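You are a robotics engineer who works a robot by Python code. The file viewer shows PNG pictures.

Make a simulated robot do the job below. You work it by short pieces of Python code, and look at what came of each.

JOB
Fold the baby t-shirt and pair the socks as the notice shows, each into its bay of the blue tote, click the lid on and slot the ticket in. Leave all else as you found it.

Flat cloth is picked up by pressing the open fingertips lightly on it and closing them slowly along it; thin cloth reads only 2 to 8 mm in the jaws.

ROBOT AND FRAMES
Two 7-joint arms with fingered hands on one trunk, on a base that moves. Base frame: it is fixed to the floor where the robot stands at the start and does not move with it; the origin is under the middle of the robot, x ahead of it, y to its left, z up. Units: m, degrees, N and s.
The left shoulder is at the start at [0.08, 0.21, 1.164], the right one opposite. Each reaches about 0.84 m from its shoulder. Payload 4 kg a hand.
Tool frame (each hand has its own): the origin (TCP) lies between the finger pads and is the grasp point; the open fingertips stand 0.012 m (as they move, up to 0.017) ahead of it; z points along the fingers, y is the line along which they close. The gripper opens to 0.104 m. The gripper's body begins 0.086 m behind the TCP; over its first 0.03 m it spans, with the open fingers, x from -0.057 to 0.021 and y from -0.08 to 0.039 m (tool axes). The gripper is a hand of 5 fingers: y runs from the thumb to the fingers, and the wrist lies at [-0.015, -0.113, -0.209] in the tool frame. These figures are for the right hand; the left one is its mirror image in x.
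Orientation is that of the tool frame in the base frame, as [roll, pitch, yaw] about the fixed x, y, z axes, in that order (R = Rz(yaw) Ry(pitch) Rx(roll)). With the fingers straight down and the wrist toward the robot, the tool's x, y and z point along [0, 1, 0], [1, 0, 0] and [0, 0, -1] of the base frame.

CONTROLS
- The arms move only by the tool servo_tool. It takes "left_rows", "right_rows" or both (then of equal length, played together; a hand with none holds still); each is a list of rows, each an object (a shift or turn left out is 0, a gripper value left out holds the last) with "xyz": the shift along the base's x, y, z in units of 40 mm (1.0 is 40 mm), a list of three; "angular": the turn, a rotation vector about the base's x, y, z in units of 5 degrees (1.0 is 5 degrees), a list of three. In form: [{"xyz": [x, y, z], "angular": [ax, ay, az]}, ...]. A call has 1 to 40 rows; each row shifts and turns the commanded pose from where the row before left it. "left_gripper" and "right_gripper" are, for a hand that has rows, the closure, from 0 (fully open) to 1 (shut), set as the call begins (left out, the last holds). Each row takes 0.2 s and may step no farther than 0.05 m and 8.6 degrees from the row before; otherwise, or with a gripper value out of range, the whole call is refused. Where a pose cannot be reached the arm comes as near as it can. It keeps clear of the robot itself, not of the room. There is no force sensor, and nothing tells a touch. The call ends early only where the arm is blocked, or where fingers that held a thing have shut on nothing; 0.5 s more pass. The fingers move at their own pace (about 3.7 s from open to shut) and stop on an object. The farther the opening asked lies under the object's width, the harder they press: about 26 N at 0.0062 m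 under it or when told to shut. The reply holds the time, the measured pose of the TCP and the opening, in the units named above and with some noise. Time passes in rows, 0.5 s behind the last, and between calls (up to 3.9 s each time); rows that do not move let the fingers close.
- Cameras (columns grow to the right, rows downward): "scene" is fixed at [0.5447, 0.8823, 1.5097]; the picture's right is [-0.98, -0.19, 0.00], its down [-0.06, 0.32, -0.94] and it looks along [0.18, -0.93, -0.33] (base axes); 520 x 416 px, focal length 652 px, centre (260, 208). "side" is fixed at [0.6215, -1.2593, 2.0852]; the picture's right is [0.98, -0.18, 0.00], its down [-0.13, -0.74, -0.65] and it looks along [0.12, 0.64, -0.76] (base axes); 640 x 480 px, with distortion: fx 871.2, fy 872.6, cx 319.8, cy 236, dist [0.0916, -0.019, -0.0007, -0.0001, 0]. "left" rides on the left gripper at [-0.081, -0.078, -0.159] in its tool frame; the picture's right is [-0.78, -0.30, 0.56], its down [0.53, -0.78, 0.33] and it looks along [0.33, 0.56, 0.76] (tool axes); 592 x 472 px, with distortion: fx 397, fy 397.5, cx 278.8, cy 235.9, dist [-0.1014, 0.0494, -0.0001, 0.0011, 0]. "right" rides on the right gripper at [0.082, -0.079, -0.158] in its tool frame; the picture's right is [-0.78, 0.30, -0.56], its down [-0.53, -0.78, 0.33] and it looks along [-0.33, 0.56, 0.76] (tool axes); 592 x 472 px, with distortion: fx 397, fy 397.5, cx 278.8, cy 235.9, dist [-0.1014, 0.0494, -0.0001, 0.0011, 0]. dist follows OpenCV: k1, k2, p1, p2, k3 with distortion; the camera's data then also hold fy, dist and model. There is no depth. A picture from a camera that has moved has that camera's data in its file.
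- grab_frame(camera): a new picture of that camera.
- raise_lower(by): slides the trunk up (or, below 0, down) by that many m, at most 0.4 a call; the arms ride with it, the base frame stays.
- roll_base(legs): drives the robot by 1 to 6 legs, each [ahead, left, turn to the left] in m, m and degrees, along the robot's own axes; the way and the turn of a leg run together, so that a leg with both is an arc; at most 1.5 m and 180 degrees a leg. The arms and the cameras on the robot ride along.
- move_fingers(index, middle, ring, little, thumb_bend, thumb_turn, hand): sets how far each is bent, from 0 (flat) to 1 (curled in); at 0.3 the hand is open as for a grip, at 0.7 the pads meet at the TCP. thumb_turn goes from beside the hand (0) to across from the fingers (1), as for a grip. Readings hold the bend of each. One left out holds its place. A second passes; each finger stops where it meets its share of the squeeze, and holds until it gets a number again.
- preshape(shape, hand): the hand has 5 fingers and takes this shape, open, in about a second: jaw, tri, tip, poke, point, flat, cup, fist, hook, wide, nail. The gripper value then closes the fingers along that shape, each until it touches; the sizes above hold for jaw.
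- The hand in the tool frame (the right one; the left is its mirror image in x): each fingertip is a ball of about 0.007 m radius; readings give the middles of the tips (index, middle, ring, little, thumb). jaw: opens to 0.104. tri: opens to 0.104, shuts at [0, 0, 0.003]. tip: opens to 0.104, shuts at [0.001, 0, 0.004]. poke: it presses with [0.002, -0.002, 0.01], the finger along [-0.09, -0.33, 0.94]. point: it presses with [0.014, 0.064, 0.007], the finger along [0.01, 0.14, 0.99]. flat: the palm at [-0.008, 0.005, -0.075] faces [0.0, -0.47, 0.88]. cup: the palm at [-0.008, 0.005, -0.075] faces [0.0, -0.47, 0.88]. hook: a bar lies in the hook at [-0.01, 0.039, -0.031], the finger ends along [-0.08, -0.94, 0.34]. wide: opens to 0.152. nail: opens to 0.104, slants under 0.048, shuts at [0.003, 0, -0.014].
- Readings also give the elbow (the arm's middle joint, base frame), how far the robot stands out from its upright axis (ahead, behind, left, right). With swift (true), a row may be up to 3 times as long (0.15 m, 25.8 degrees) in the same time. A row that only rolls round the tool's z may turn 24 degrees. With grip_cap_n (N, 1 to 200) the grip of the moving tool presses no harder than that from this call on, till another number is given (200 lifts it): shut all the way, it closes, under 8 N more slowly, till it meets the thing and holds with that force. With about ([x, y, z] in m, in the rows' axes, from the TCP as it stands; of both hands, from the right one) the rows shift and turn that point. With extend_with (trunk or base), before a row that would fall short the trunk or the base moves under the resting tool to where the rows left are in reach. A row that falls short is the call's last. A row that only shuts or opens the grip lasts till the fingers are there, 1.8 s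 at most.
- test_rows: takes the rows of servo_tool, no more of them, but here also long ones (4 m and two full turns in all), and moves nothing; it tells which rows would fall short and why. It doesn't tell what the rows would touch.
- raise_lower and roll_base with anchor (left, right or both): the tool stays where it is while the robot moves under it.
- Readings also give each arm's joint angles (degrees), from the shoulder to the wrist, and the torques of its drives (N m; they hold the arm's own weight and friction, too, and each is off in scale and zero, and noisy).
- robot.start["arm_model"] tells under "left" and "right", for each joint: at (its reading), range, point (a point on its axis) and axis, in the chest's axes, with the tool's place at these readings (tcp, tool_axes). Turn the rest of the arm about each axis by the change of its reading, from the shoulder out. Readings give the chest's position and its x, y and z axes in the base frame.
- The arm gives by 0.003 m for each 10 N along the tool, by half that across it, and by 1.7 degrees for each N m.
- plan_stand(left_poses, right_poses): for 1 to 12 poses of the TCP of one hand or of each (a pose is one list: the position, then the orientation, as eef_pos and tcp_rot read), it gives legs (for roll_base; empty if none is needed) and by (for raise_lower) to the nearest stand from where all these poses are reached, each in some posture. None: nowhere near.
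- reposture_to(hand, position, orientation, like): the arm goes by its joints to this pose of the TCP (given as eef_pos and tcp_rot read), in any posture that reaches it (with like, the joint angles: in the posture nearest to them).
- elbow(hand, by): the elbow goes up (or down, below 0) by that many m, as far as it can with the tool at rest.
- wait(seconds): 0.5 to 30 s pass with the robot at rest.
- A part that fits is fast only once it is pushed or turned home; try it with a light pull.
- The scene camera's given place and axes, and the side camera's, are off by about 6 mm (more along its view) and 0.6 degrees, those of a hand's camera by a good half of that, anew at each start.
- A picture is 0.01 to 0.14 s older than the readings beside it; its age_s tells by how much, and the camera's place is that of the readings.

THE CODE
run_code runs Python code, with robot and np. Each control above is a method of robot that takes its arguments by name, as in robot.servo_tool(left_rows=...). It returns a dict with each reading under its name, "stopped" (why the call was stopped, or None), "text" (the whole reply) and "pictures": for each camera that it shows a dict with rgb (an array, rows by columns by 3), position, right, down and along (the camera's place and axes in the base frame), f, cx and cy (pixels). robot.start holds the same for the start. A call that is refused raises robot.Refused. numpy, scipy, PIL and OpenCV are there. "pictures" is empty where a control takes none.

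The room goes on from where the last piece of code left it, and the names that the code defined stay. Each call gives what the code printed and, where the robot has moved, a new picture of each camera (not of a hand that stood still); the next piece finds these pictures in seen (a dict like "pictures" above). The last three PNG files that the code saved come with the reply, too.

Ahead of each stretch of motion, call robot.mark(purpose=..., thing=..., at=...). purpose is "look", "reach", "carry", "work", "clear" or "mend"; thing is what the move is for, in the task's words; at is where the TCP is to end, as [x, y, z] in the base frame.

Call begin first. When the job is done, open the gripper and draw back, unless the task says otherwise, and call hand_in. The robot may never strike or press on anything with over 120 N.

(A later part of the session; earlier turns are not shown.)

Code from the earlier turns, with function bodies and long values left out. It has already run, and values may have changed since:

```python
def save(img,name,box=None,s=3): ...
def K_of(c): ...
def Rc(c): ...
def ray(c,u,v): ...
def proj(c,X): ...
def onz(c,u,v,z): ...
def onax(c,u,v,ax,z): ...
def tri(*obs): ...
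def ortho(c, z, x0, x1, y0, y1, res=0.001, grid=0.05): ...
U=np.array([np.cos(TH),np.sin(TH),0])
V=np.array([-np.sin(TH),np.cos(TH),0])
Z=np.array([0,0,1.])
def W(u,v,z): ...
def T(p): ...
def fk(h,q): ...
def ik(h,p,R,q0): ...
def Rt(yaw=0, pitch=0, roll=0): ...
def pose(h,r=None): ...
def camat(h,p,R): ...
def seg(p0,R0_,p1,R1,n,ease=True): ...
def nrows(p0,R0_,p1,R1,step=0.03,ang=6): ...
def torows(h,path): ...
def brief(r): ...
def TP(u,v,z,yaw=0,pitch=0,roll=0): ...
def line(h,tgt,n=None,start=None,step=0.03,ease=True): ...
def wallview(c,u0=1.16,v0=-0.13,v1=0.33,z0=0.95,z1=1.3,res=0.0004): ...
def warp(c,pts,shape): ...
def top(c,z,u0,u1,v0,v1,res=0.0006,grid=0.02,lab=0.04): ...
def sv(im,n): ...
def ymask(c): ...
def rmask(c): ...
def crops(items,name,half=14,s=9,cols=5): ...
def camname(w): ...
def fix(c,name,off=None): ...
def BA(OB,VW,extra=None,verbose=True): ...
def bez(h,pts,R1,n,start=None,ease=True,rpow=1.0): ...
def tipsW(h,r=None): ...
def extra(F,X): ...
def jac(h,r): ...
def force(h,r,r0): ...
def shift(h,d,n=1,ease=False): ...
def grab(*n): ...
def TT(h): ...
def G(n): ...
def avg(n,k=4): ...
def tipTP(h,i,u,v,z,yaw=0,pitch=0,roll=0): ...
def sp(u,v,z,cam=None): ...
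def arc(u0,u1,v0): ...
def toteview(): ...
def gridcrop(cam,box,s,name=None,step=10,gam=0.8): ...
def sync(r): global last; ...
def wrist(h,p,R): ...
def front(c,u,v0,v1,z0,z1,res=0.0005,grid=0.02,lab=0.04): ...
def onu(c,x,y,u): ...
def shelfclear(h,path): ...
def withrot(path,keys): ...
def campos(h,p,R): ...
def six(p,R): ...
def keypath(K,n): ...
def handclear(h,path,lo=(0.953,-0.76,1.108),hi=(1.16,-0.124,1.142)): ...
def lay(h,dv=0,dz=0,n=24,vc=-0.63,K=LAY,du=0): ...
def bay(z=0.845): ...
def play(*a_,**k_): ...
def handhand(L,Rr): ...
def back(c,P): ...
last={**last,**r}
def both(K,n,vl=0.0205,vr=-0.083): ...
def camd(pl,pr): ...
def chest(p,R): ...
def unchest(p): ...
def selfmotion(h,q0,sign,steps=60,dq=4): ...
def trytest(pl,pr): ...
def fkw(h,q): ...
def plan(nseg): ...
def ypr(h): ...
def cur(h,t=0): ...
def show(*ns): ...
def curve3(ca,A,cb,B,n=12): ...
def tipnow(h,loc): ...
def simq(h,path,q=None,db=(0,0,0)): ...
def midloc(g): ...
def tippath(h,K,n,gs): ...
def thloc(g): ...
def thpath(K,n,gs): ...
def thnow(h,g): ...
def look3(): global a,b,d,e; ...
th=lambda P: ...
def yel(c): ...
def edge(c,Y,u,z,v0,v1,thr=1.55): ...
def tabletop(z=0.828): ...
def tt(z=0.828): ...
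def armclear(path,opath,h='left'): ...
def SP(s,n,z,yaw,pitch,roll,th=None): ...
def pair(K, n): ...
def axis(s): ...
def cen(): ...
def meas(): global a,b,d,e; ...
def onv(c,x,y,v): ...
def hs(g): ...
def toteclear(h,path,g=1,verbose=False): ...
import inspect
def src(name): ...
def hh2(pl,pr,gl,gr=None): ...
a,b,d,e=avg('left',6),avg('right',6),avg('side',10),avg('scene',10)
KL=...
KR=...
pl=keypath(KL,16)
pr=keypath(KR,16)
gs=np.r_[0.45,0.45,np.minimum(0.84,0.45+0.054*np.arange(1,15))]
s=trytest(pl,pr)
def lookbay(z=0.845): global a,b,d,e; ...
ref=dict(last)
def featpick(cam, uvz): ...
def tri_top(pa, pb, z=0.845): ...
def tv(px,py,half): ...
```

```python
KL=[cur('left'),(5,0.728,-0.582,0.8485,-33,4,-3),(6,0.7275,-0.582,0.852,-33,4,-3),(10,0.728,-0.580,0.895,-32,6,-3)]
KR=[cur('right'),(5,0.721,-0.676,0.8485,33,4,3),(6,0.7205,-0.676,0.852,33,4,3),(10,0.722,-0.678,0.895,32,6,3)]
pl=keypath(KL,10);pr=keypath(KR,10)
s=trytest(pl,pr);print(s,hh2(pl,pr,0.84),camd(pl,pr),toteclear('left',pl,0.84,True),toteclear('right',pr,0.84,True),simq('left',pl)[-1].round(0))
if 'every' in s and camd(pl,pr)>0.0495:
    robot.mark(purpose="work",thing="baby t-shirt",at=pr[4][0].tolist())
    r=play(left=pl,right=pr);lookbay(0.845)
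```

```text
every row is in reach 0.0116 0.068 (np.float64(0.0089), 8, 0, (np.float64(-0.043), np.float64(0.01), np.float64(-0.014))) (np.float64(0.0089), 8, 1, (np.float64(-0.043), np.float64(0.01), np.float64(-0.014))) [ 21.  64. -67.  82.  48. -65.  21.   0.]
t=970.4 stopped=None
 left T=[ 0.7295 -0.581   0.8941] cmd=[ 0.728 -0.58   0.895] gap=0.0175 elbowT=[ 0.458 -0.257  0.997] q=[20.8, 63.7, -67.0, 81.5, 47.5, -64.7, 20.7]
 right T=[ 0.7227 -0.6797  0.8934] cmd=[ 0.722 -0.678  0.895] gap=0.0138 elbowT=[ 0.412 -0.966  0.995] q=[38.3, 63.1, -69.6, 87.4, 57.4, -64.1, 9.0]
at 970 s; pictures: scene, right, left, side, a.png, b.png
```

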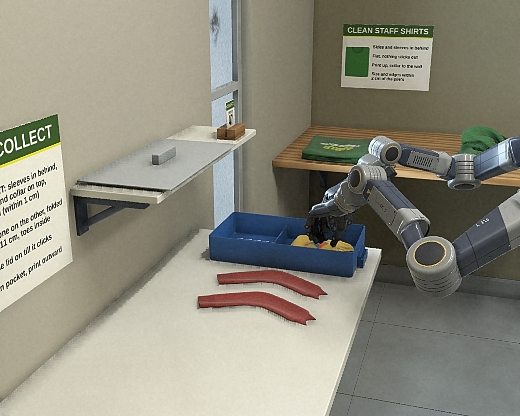

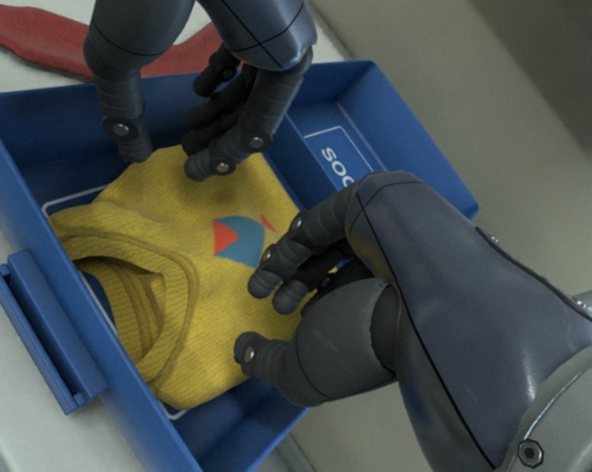

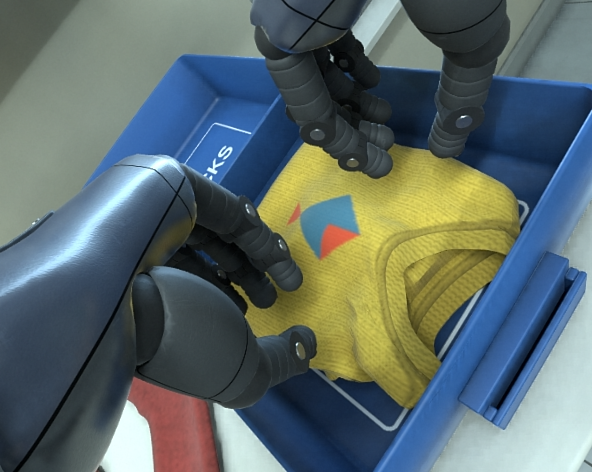

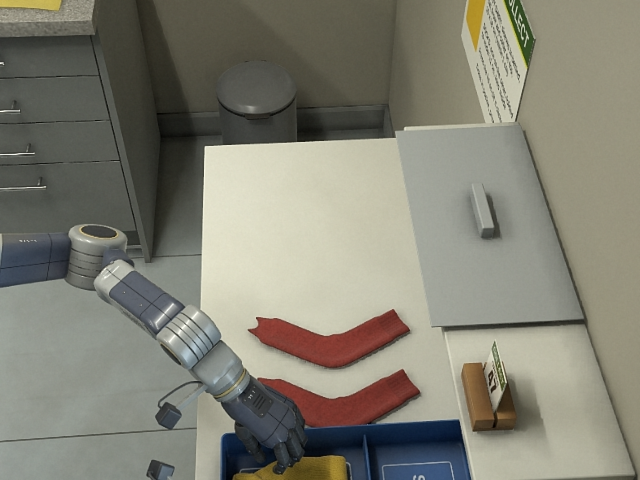

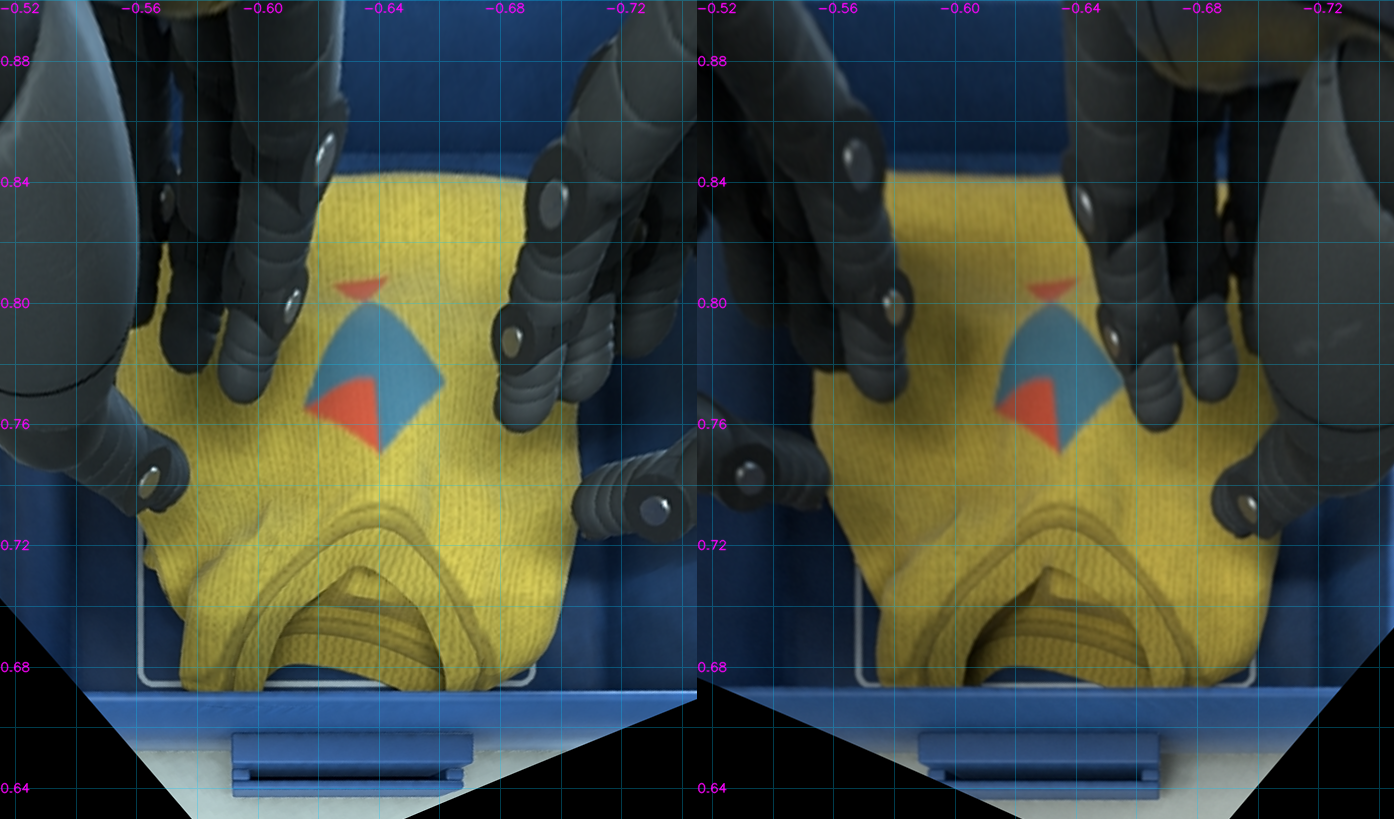

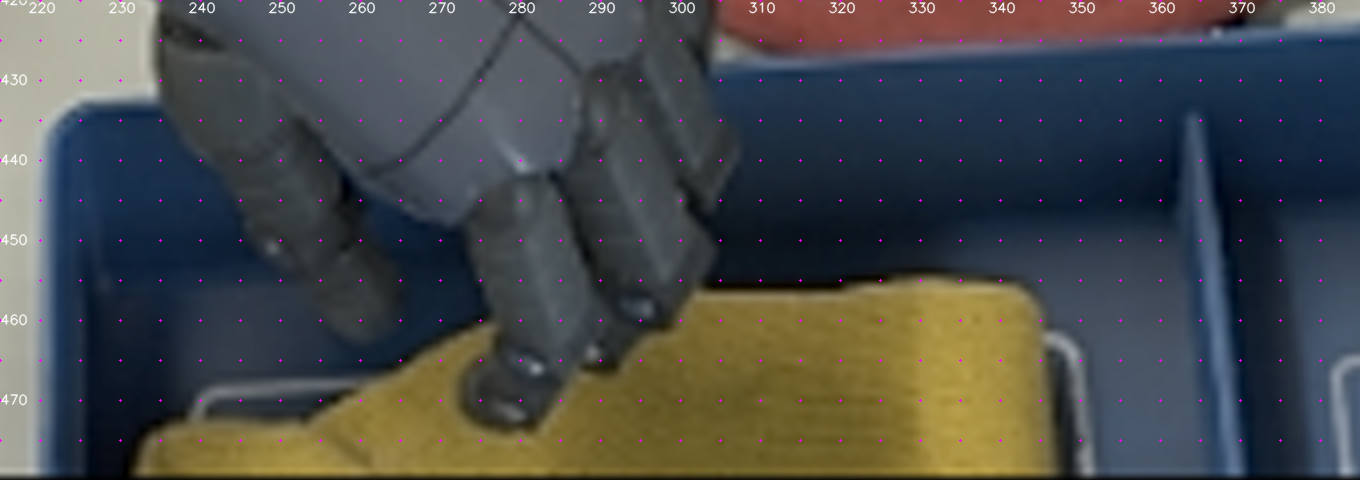

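```python
a,b,d,e=avg('left',8),avg('right',8),avg('side',10),avg('scene',10)
P10=dict(left=a,right=b,side=d,scene=e)
for k,(p,q) in {'nose':((381,455),(1060,455)),'redin':((373,378),(1051,378)),'tailL':((333,286),(1026,288)),'tailR':((389,277),(1077,278)),'colV':((355,567),(1048,567)),'finL':((304,408),(994,408))}.items():
    print(k,*tri_top(tv(*p,0),tv(*q,1)))
print(T(onz(d,346,470,0.838)).round(4),T(onz(d,233,475,0.855)).round(4))
gridcrop(a,(440,235,592,440),5.5,'a.png',step=10,gam=0.8)
gridcrop(b,(0,235,130,430),5.8,'b.png',step=10,gam=0.8)
gridcrop(e,(270,205,380,285),11,'c.png',step=5)
```

```text
nose [ 0.7396 -0.6372  0.8598] [0.0001 0.0001]
redin [ 0.7625 -0.6346  0.8606] [0. 0.]
tailL [ 0.8019 -0.6243  0.8486] [0.0002 0.0002]
tailR [ 0.8009 -0.6414  0.8526] [0.0001 0.0001]
colV [ 0.7111 -0.6315  0.8485] [0. 0.]
finL [ 0.7607 -0.6146  0.8511] [0. 0.]
[ 0.844 -0.576  0.838] [ 0.6726 -0.5808  0.855 ]
at 970 s; pictures: a.png, b.png, c.png
```

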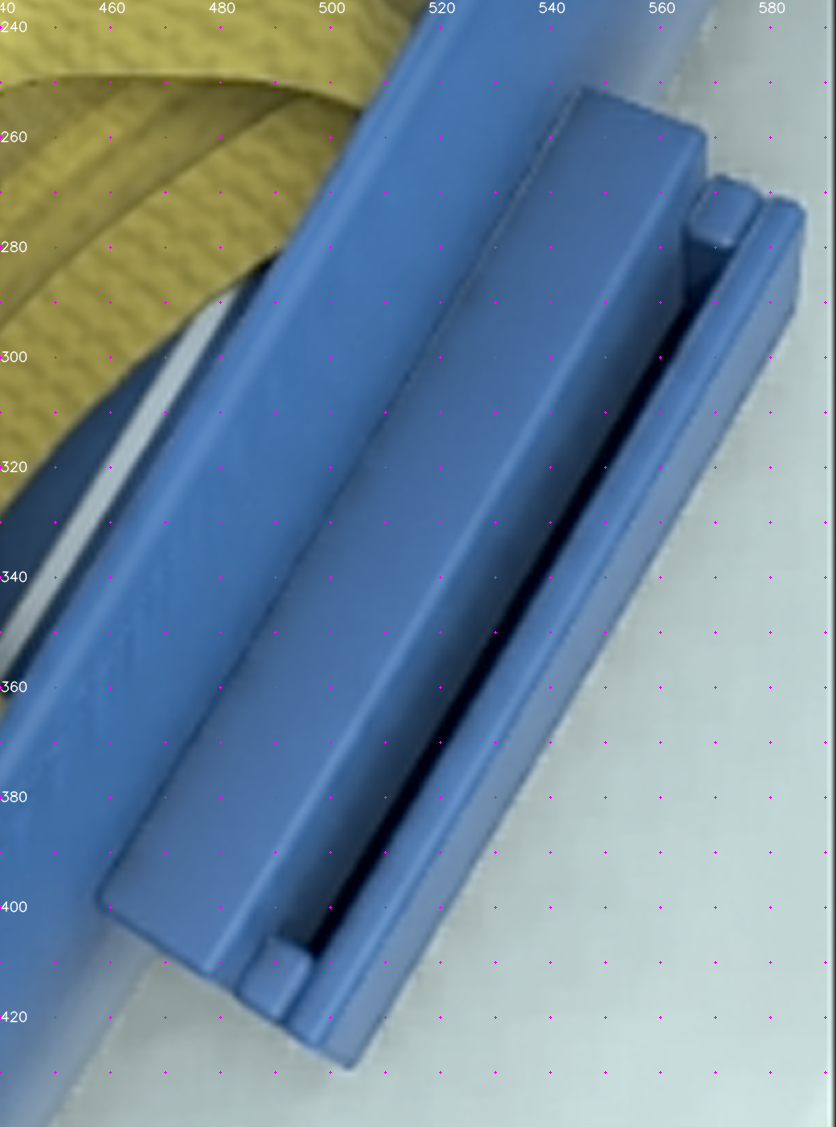

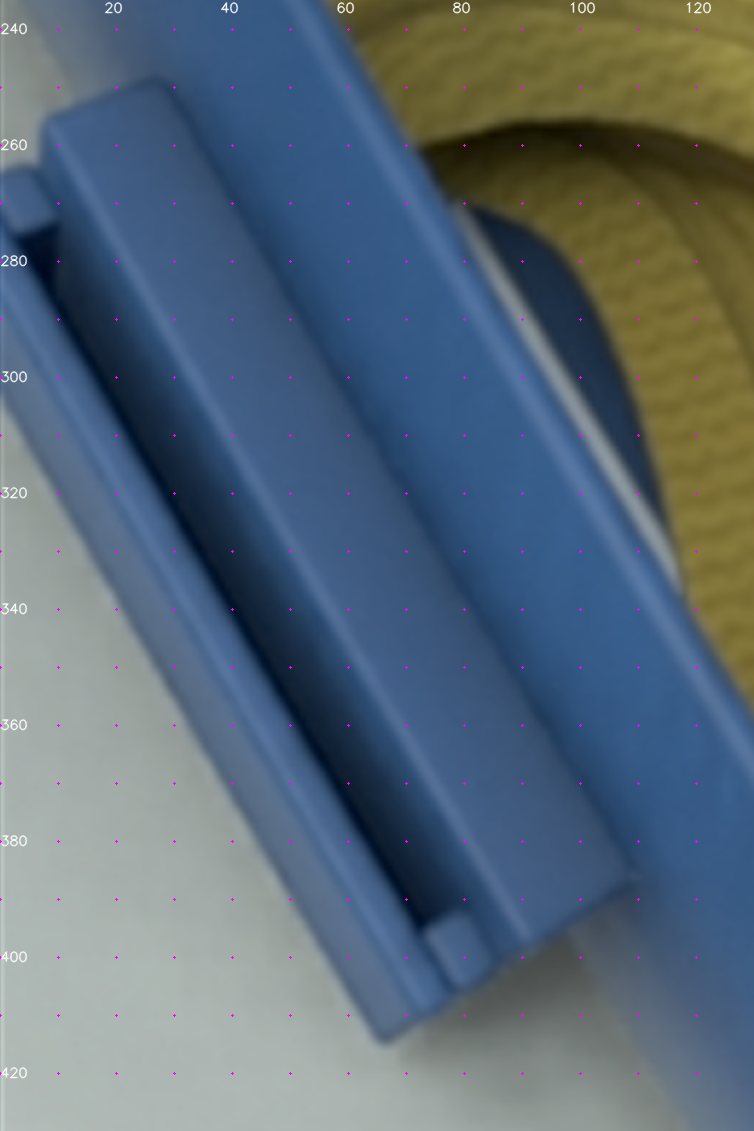

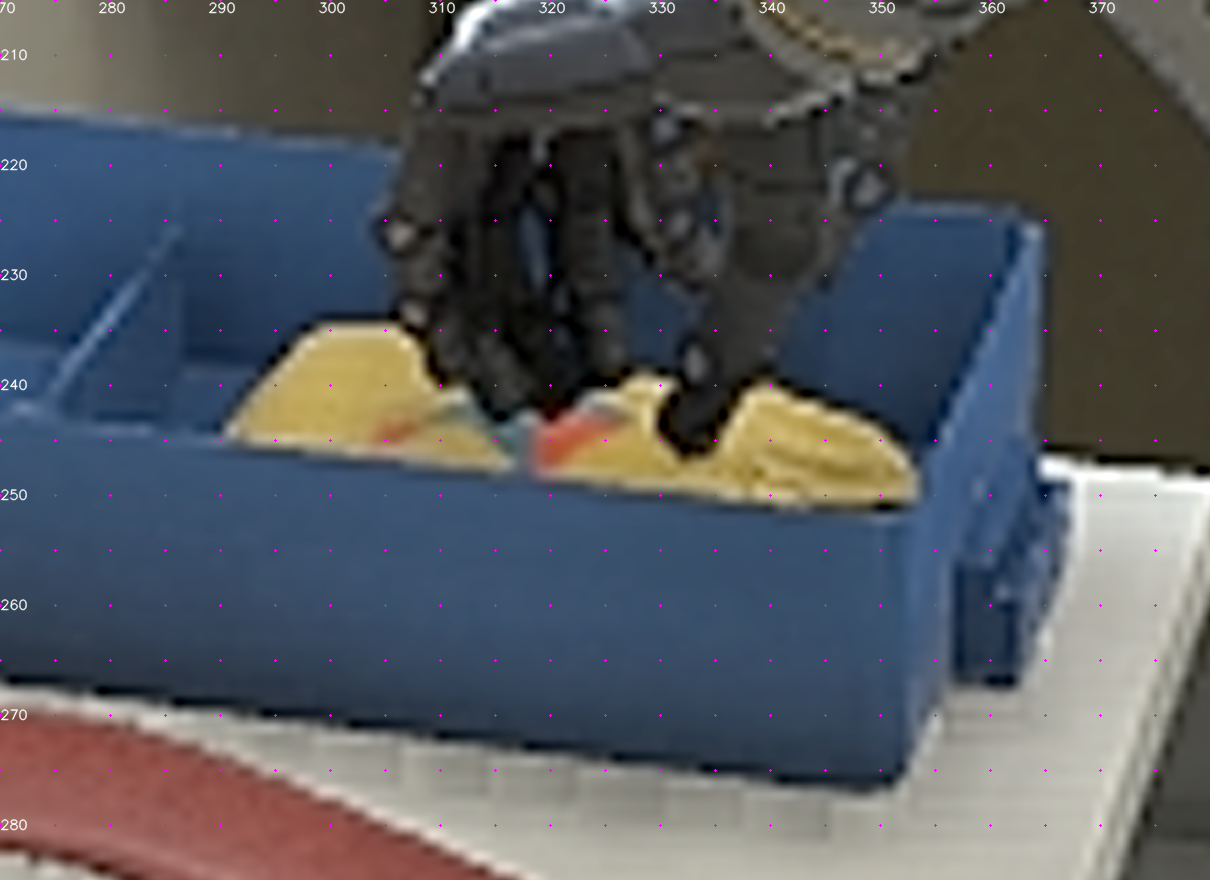

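```python
pk={'backL wall':((457.5,399),(27.5,248)),'backR wall':((546,251),(110,386.5)),'backL front':((477,412),(8,256)),'backR front':((568,259),(91,398)),
'blockL in-back':((490,405.5),(10,272)),'blockL in-front':((497,409.5),(3,276)),'blockR in-back':((565.5,277),(80.5,392)),'blockR in-front':((573,281),(73,396)),'frontR top':((586,273),(73,410)),'frontR bot':((584.5,291),(66.5,415))}
PK={}
for k,(p,q) in pk.items():
    X,res=tri((a,*p),(b,*q));PK[k]=T(X);print(k,T(X).round(4),np.round(res,4))
for p in[(0.69,-0.585,0.865),(0.69,-0.585,0.875),(0.69,-0.61,0.86),(0.70,-0.70,0.85),(0.70,-0.67,0.85),(0.75,-0.637,0.861),(0.657,-0.529,0.89)]:print(p,np.round(proj(e,W(*p)[None]),1))
import cv2
zs=np.arange(0.83,0.878,0.002);cost=[]
def samp(cam,z,res=0.0005):
    uu,vv=np.meshgrid(np.arange(0.86,0.66,-res),np.arange(-0.54,-0.72,-res),indexing='ij')
    P=np.stack([W(0,0,0)+uu[...,None]*U+vv[...,None]*V+z*Z])[0].reshape(-1,3)
    px=np.asarray(proj(cam,P))[:,:2].reshape(*uu.shape,2).astype(np.float32)
    return cv2.remap(np.asarray(cam['rgb'],np.float32),px[...,0],px[...,1],cv2.INTER_CUBIC)
def hp(x):
    g=np.log(x[...,:2].mean(2)+8);g=cv2.GaussianBlur(g,(0,0),1.2)-cv2.GaussianBlur(g,(0,0),6);return g
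for z in zs:
    A,B=hp(samp(a,z)),hp(samp(b,z));bl=lambda x:cv2.GaussianBlur(x,(0,0),8)
    cost.append(bl(A*B)/np.sqrt(bl(A*A)*bl(B*B)+1e-12))
cost=np.array(cost);zi=zs[cost.argmax(0)];cf=cost.max(0)
for i in range(20,400,20):print('%.2f'%(0.86-i*0.0005),' '.join(('%3d'%round((zi[i,j]-0.825)*1000) if cf[i,j]>0.6 else '  .') for j in range(20,350,20)))
print('    ',' '.join('%3d'%round(540+j*0.5) for j in range(20,350,20)))
```

```text
backL wall [ 0.6559 -0.5916  0.8545] [0. 0.]
backR wall [ 0.6562 -0.6675  0.8532] [0. 0.]
backL front [ 0.6472 -0.5917  0.8536] [0.0001 0.0001]
backR front [ 0.6469 -0.6672  0.854 ] [0.0001 0.0001]
blockL in-back [ 0.6457 -0.597   0.847 ] [0.0001 0.0001]
blockL in-front [ 0.6427 -0.5972  0.8459] [0.0001 0.0001]
blockR in-back [ 0.6459 -0.6622  0.8458] [0.0001 0.0001]
blockR in-front [ 0.6427 -0.6619  0.8453] [0. 0.]
frontR top [ 0.6398 -0.6672  0.8458] [0.0001 0.0001]
frontR bot [ 0.64   -0.6673  0.8223] [0.0001 0.0001]
(0.69, -0.585, 0.865) [[342.8 251.5]]
(0.69, -0.585, 0.875) [[342.9 247.9]]
(0.69, -0.61, 0.86) [[344.4 249.7]]
(0.7, -0.7, 0.85) [[346.5 240.3]]
(0.7, -0.67, 0.85) [[344.5 244.4]]
(0.75, -0.637, 0.861) [[323.7 243. ]]
(0.657, -0.529, 0.89) [[352.6 252.2]]
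code330:15: RuntimeWarning: invalid value encountered in log
  g=np.log(x[...,:2].mean(2)+8);g=cv2.GaussianBlur(g,(0,0),1.2)-cv2.GaussianBlur(g,(0,0),6);return g
0.85   .   .   .   .   .   .   .   .  53   .   .   .   .   .   .   .   .
0.84   .   .   .   .   .   .   .   .  25   .   .   .   .   .  15   .   .
0.83   .   .   .   .   .   .   .   .  33   .   .   .   .   .   .   .   .
0.82   .   .   .   .   .   .   .   .  41   .   .   .   .   .   .   .   .
0.81   .   .   .   .   .   .   .   .  49   .   .   .   .   .  47   .   .
0.80   .   .   .   .   .   .   .   .  53   .   .   .   .   .  49   .   .
0.79   .   .   .   .   .  53   .   .  31   .   .   .   .   .   .   .   .
0.78   .   .   .   .   .   .   .  33  33  35   .   .   .   .   .   .   .
0.77   .   .   .   .   .   .   .  31  33  37   .   .   .   .   .   .   .
0.76   .   .   .   .   .   .  27  29  35  35   .   .   .   .   .   .   .
0.75   .   .   .   .  23  21  21  29  35  35  35   .   .   .   .   .   .
0.74   .   .   .   .  21  21  21   .  35  35  35  25  23   .   .   .   .
0.73   .   .   .   .  23  25  23  27  31  35  29  25  25   .   .   .   .
0.72   .   .   .  19  25  27  27  27  29  31  27  25  25   .   .  13  13
0.71   .   .   9   .  25  27  25  17  19   5  23  21  21  17  17  13  13
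0.70   .   .   .   .  25  25  17  15   9   9   5  13  15  15  13  11  11
0.69   .   .   .  23  25   .  17   5   9   9   7  11  13  15   5   .   .
0.68   .   .   .  21  25   .   .   7   9   5   .  11  13   .   .   .   .
0.67   .   .   .   .   .   .   .   .   .   .   .   .   .   .   .   .   .
     550 560 570 580 590 600 610 620 630 640 650 660 670 680 690 700 710
at 970 s; pictures: none, as the robot has not moved
```

```python
d=avg('side',16);e=avg('scene',16)
sv(top(d,0.827,0.66,1.02,-0.54,-0.22,res=0.00035),'a.png')
gridcrop(e,(185,255,345,335),8,'b.png',step=10)
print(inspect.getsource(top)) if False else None
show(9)
```

```text
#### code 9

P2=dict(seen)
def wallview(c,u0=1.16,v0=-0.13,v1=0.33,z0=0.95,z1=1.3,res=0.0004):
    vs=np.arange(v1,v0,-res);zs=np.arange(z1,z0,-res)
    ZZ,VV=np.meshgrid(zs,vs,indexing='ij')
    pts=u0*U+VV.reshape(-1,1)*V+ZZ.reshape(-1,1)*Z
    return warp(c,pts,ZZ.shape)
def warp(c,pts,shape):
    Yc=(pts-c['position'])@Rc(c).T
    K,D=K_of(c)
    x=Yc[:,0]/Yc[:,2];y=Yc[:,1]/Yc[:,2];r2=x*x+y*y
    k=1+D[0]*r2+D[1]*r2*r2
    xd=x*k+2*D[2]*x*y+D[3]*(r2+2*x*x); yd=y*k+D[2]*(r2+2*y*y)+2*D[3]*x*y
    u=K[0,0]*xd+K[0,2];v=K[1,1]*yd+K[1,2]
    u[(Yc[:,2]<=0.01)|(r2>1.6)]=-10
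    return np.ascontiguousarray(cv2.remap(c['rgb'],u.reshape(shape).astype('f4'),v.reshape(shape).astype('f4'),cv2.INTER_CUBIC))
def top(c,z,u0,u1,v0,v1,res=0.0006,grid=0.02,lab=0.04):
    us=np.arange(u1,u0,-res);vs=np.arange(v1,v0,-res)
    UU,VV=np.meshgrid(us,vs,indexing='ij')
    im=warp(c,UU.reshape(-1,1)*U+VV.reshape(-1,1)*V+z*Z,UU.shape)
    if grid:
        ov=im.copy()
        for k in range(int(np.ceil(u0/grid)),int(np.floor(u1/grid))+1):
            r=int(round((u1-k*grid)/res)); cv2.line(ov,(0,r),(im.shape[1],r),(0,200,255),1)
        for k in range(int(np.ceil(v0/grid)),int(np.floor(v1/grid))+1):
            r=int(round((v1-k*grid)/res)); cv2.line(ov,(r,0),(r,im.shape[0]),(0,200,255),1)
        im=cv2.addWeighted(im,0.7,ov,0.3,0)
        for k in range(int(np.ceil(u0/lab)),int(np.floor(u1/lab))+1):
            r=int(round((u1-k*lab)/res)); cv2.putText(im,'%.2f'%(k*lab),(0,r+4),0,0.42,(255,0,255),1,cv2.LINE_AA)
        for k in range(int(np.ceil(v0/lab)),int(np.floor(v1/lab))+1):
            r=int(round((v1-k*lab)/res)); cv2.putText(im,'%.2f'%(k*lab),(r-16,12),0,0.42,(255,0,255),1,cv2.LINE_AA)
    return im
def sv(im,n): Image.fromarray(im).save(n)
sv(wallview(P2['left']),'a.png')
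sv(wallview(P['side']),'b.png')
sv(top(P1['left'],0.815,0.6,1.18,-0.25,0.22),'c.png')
at 970 s; pictures: a.png, b.png
```

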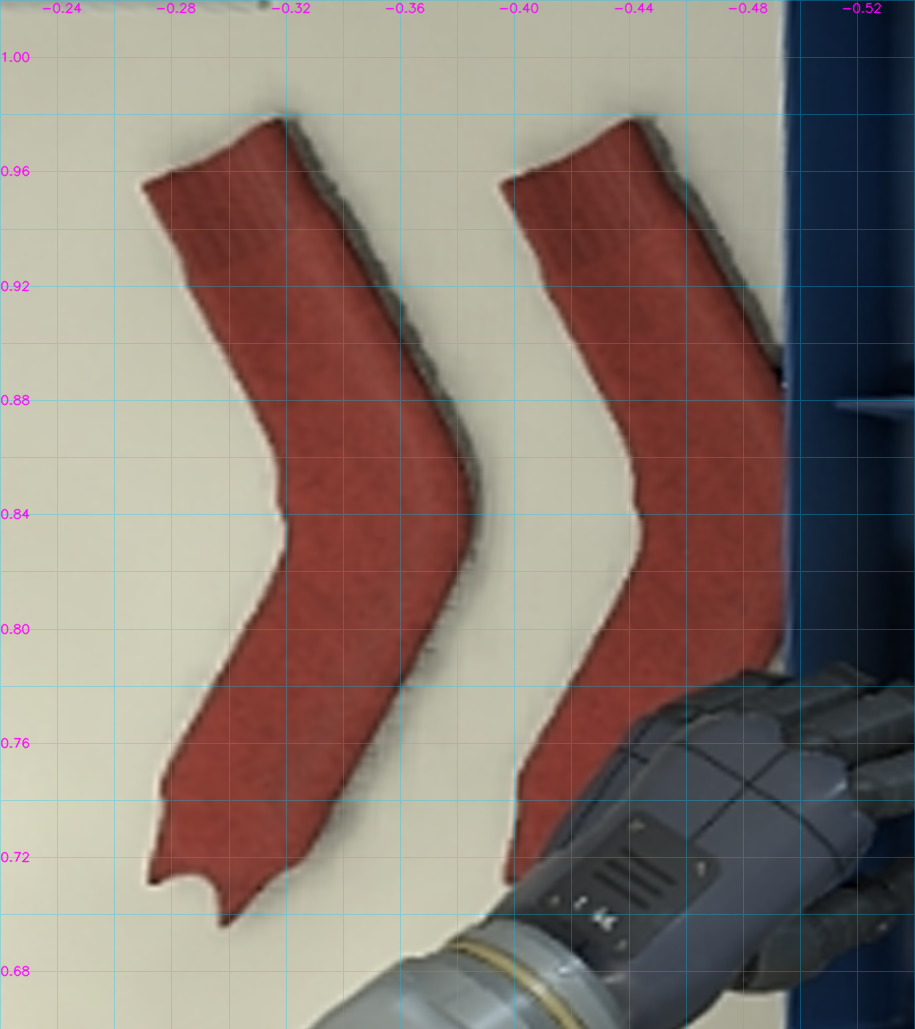

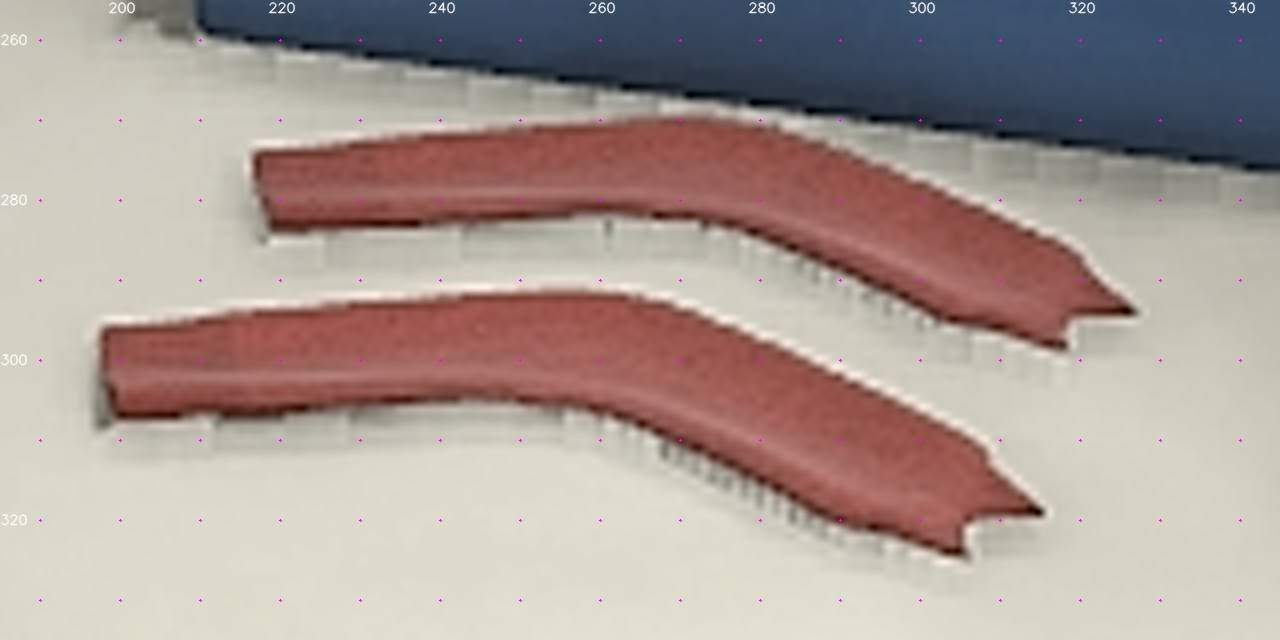

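```python
SO=np.array([(0.955,-0.270),(0.963,-0.293),(0.979,-0.320),(0.86,-0.382),(0.842,-0.386),(0.825,-0.383),(0.722,-0.328),(0.712,-0.312),(0.695,-0.297),(0.712,-0.291),(0.710,-0.272),(0.748,-0.277),(0.825,-0.319),(0.835,-0.320),(0.86,-0.316),(0.92,-0.285)])
def dens(P,n=12):return np.vstack([np.linspace(P[i],P[(i+1)%len(P)],n,endpoint=False) for i in range(len(P))])
SD=dens(SO)
def foldmap(P,p0,ang,r,t,sel):
    n=np.array([np.cos(ang),np.sin(ang)]);s=(P-p0)@n;Q=P.copy();m=(s>0)&sel
    s2=np.where(s<np.pi*r,(r+t/2)*np.sin(np.clip(s,0,None)/r),-(s-np.pi*r));Q[m]+=np.outer((s2-s)[m],n);return Q
def folded(x,r1=0.009,r2=0.016,t=0.012,P=SD):
    Q=foldmap(P,np.array([x[0],-0.345]),np.pi+np.radians(x[1]),r1,t,P[:,0]<0.835)
    return foldmap(Q,np.array([x[2],-0.345]),np.radians(x[3]),r2,t,P[:,0]>=0.835)
def meas2(Q):
    (cx,cy),(w,h),an=cv2.minAreaRect((Q*1000).astype('f4'));D=np.linalg.norm(Q[:,None]-Q[None],axis=2).max();return max(w,h)/1000,min(w,h)/1000,D
from scipy.optimize import minimize
ims=[]
for r1,r2 in((0.006,0.011),(0.009,0.016),(0.012,0.021)):
    def cst(x):
        Q=folded(x,r1,r2);L,S,D=meas2(Q);toe=Q[[8*12,10*12]];n=np.array([np.cos(np.radians(x[3])),np.sin(np.radians(x[3]))])
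        return D+0.5*np.ptp(Q[:,0])+5*max(0,((toe-[x[2],-0.345])@n).max()-0.004)
    o=min((minimize(cst,[u1,a1,u2,a2],method='Nelder-Mead',options=dict(initial_simplex=np.array([u1,a1,u2,a2])+np.vstack([np.zeros(4),np.diag([0.01,5,0.01,5])]))) for u1,a1,u2,a2 in((0.80,-12,0.875,12),(0.81,-18,0.87,18))),key=lambda o:o.fun)
    Q=folded(o.x,r1,r2);print(r1,r2,o.x.round(4),np.round(meas2(Q),4),np.ptp(Q,axis=0).round(4),'toe',Q[[8*12,10*12]].round(3).tolist(),'cuff',Q[[0,24]].round(3).tolist())
    im=top(d,0.827,0.68,1.0,-0.42,-0.25,res=0.0004)
    cv2.polylines(im,[np.c_[(-0.25-Q[:,1])/0.0004,(1.0-Q[:,0])/0.0004].astype(np.int32)],True,(0,0,255),2);ims.append(im)
sv(np.hstack(ims),'a.png')
```

```text
0.006 0.011 [  0.7824 -21.3563   0.8655  10.0288] [0.1168 0.0827 0.1179] [0.116  0.0868] toe [[0.862, -0.362], [0.868, -0.334]] cuff [[0.79, -0.299], [0.784, -0.354]]
0.009 0.016 [  0.7833 -22.9991   0.8576   6.3188] [0.1183 0.0881 0.1195] [0.1169 0.0984] toe [[0.853, -0.364], [0.861, -0.336]] cuff [[0.796, -0.288], [0.784, -0.342]]
0.012 0.021 [  0.785  -19.1495   0.8503   1.9171] [0.1141 0.0959 0.121 ] [0.1134 0.111 ] toe [[0.85, -0.351], [0.854, -0.322]] cuff [[0.807, -0.275], [0.786, -0.326]]
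at 970 s; pictures: a.png
```

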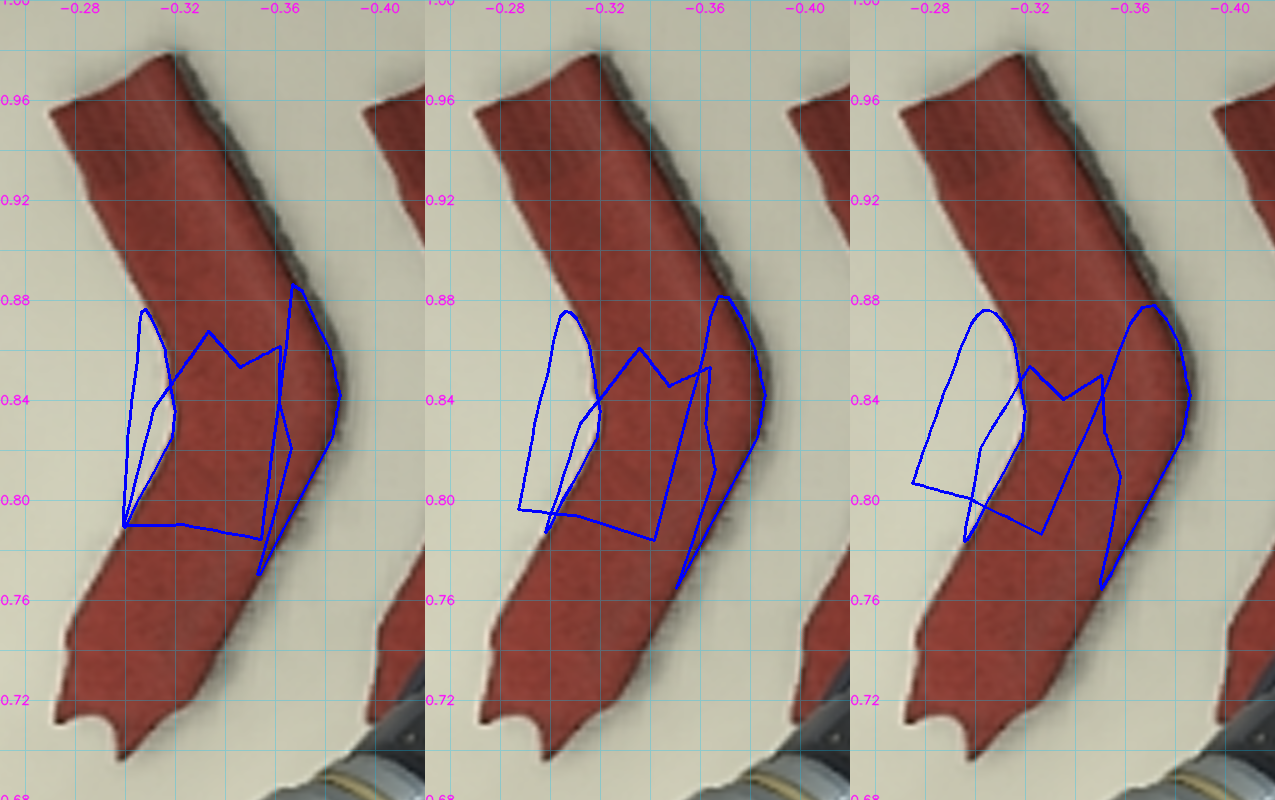

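```python
print({k:v for k,v in last.items() if k not in('pictures','text') and not k.startswith(('left','right'))})
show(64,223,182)
db=np.array([0.25-0.1358,-0.37+0.5774])
def TPs(u,v,z,*o):return TP(u-db[0],v-db[1],z,*o)
pl=line('left',TPs(0.725,-0.42,0.93,-26,2,0),n=8);pr=line('right',TPs(0.945,-0.43,0.93,24,2,0),n=8)
def ext(p,tg,n):return p+line('left',tg,n=n,start=p[-1])
pl=ext(pl,TPs(0.725,-0.42,0.833,-26,2,0),4);pr=ext(pr,TPs(0.945,-0.43,0.833,24,2,0),4)
pl=ext(pl,TPs(0.725,-0.35,0.92,-26,2,0),4);pr=ext(pr,TPs(0.945,-0.36,0.92,24,2,0),4)
pl=ext(pl,TPs(0.725,-0.295,0.835,-26,2,0),4);pr=ext(pr,TPs(0.945,-0.305,0.835,24,2,0),4)
print(trytest(pl,pr),hh2(pl,pr,0.7));print(simq('left',pl)[[7,11,15,19]].round(0),simq('right',pr)[[7,11,15,19]].round(0))
```

```text
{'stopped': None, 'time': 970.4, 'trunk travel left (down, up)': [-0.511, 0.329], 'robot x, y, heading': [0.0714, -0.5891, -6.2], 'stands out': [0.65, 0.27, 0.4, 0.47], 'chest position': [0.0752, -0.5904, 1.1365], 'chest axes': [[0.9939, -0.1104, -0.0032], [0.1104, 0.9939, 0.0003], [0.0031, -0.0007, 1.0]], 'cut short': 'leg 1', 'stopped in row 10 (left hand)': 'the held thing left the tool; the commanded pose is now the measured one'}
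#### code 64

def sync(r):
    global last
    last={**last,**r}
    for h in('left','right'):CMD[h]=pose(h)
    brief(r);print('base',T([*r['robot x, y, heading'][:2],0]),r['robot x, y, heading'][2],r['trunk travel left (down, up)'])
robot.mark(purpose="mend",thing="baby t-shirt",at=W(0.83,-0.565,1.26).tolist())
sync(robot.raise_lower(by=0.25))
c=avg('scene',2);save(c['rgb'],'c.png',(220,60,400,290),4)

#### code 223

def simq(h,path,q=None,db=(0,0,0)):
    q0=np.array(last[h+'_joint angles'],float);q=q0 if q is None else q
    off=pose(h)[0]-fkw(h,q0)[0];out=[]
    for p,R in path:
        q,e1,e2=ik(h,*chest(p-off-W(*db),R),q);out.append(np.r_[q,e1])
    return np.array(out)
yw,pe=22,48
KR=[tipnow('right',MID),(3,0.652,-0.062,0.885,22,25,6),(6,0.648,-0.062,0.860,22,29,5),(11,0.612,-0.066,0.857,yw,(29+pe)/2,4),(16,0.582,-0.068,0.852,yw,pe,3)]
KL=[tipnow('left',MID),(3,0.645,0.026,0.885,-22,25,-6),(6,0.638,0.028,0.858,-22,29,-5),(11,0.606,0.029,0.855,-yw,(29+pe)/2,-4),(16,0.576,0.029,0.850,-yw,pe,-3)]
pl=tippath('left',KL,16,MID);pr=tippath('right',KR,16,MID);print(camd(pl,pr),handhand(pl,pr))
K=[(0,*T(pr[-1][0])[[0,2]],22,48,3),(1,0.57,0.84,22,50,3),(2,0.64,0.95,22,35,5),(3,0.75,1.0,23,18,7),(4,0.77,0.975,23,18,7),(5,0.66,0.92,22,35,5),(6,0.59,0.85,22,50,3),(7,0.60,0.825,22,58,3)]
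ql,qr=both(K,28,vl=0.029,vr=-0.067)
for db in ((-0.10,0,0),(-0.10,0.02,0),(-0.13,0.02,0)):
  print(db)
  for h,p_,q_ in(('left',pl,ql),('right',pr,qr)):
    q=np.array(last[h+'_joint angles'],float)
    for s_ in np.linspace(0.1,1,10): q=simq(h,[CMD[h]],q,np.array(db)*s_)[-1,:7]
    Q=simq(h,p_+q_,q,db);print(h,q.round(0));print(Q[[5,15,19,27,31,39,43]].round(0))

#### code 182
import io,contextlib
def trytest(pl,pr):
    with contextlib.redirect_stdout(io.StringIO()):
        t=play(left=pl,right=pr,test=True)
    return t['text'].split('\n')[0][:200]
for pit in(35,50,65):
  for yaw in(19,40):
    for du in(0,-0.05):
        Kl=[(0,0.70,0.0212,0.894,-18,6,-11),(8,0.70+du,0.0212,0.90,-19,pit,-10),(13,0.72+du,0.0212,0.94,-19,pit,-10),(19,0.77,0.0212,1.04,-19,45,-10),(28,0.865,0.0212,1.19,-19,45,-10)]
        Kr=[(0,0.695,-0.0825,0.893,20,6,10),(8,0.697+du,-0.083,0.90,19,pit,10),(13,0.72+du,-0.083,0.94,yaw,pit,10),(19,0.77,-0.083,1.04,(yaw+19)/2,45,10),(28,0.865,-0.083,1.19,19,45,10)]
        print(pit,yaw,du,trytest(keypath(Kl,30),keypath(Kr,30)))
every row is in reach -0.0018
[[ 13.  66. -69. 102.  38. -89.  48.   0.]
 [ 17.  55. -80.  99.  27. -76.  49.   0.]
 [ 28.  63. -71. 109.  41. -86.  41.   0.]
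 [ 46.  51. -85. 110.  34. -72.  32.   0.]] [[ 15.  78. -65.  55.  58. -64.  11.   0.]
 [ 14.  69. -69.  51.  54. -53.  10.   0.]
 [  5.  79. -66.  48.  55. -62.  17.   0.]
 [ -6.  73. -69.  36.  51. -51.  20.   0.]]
at 970 s; pictures: scene, side
```

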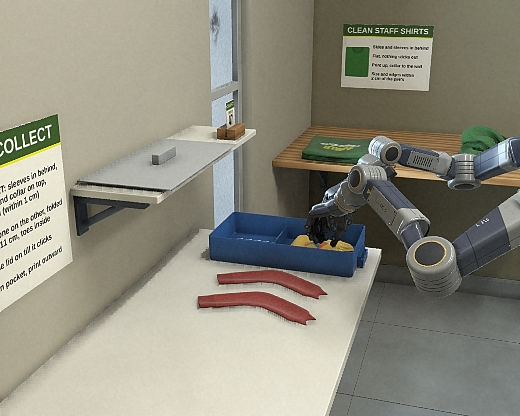

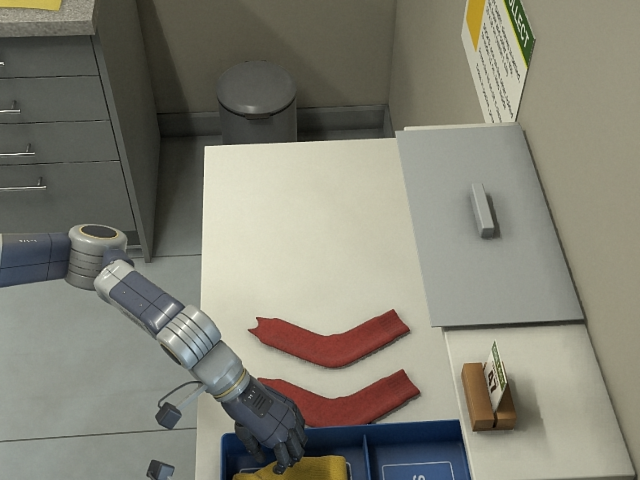

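```python
KL=[cur('left'),(3,0.718,-0.577,0.928,-31,8,-3),(9,0.625,-0.585,0.94,-26,14,0)]
KR=[cur('right'),(3,0.732,-0.681,0.928,31,7,3),(9,0.81,-0.675,0.94,24,8,0)]
pl=keypath(KL,9);pr=keypath(KR,9)
s=trytest(pl,pr);print(s,hh2(pl,pr,0.72),toteclear('left',pl,0.72),toteclear('right',pr,0.72),simq('left',pl)[-1].round(0))
fin=[(p+W(*db,0),R) for p,R in pr[-1:]];print(handclear('right',fin))
if 'every' in s and hh2(pl,pr,0.72)>0:
    robot.mark(purpose="clear",thing="baby t-shirt",at=pr[-1][0].tolist())
    r=play(left=pl,right=pr,lg=0.72,rg=0.72,quiet=True)
    robot.mark(purpose="reach",thing="socks",at=fin[0][0].tolist())
    sync(robot.roll_base(legs=[[float(db[0]),float(db[1]),0]]))
    a,b,d,e=avg('left',4),avg('right',4),avg('side',10),avg('scene',8)
    sv(np.hstack([top(x,0.827,0.66,1.02,-0.54,-0.24,res=0.0005) for x in(a,b,d)]),'a.png')
    gridcrop(d,(215,400,480,480),5,'b.png',step=10)
```

```text
every row is in reach 0.0206 0.0294 0.0295 [ 26.  59. -72. 113.  28. -80.  44.   0.]
0.033
t=975.5 stopped=None
 left T=[ 0.741  -0.3792  0.9387] cmd=[ 0.741  -0.3792  0.9387] gap=0.0297 elbowT=[ 0.552 -0.032  0.978] q=[26.2, 59.5, -72.6, 112.5, 28.3, -79.6, 44.5]
 right T=[ 0.9259 -0.4693  0.9383] cmd=[ 0.9259 -0.4693  0.9383] gap=0.0248 elbowT=[ 0.578 -0.724  1.041] q=[26.1, 73.2, -65.1, 69.5, 55.1, -61.8, 13.0]
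base [ 0.2507 -0.3743  0.    ] -6.3 [-0.511, 0.329]
at 976 s; pictures: scene, right, left, side, a.png, b.png
```

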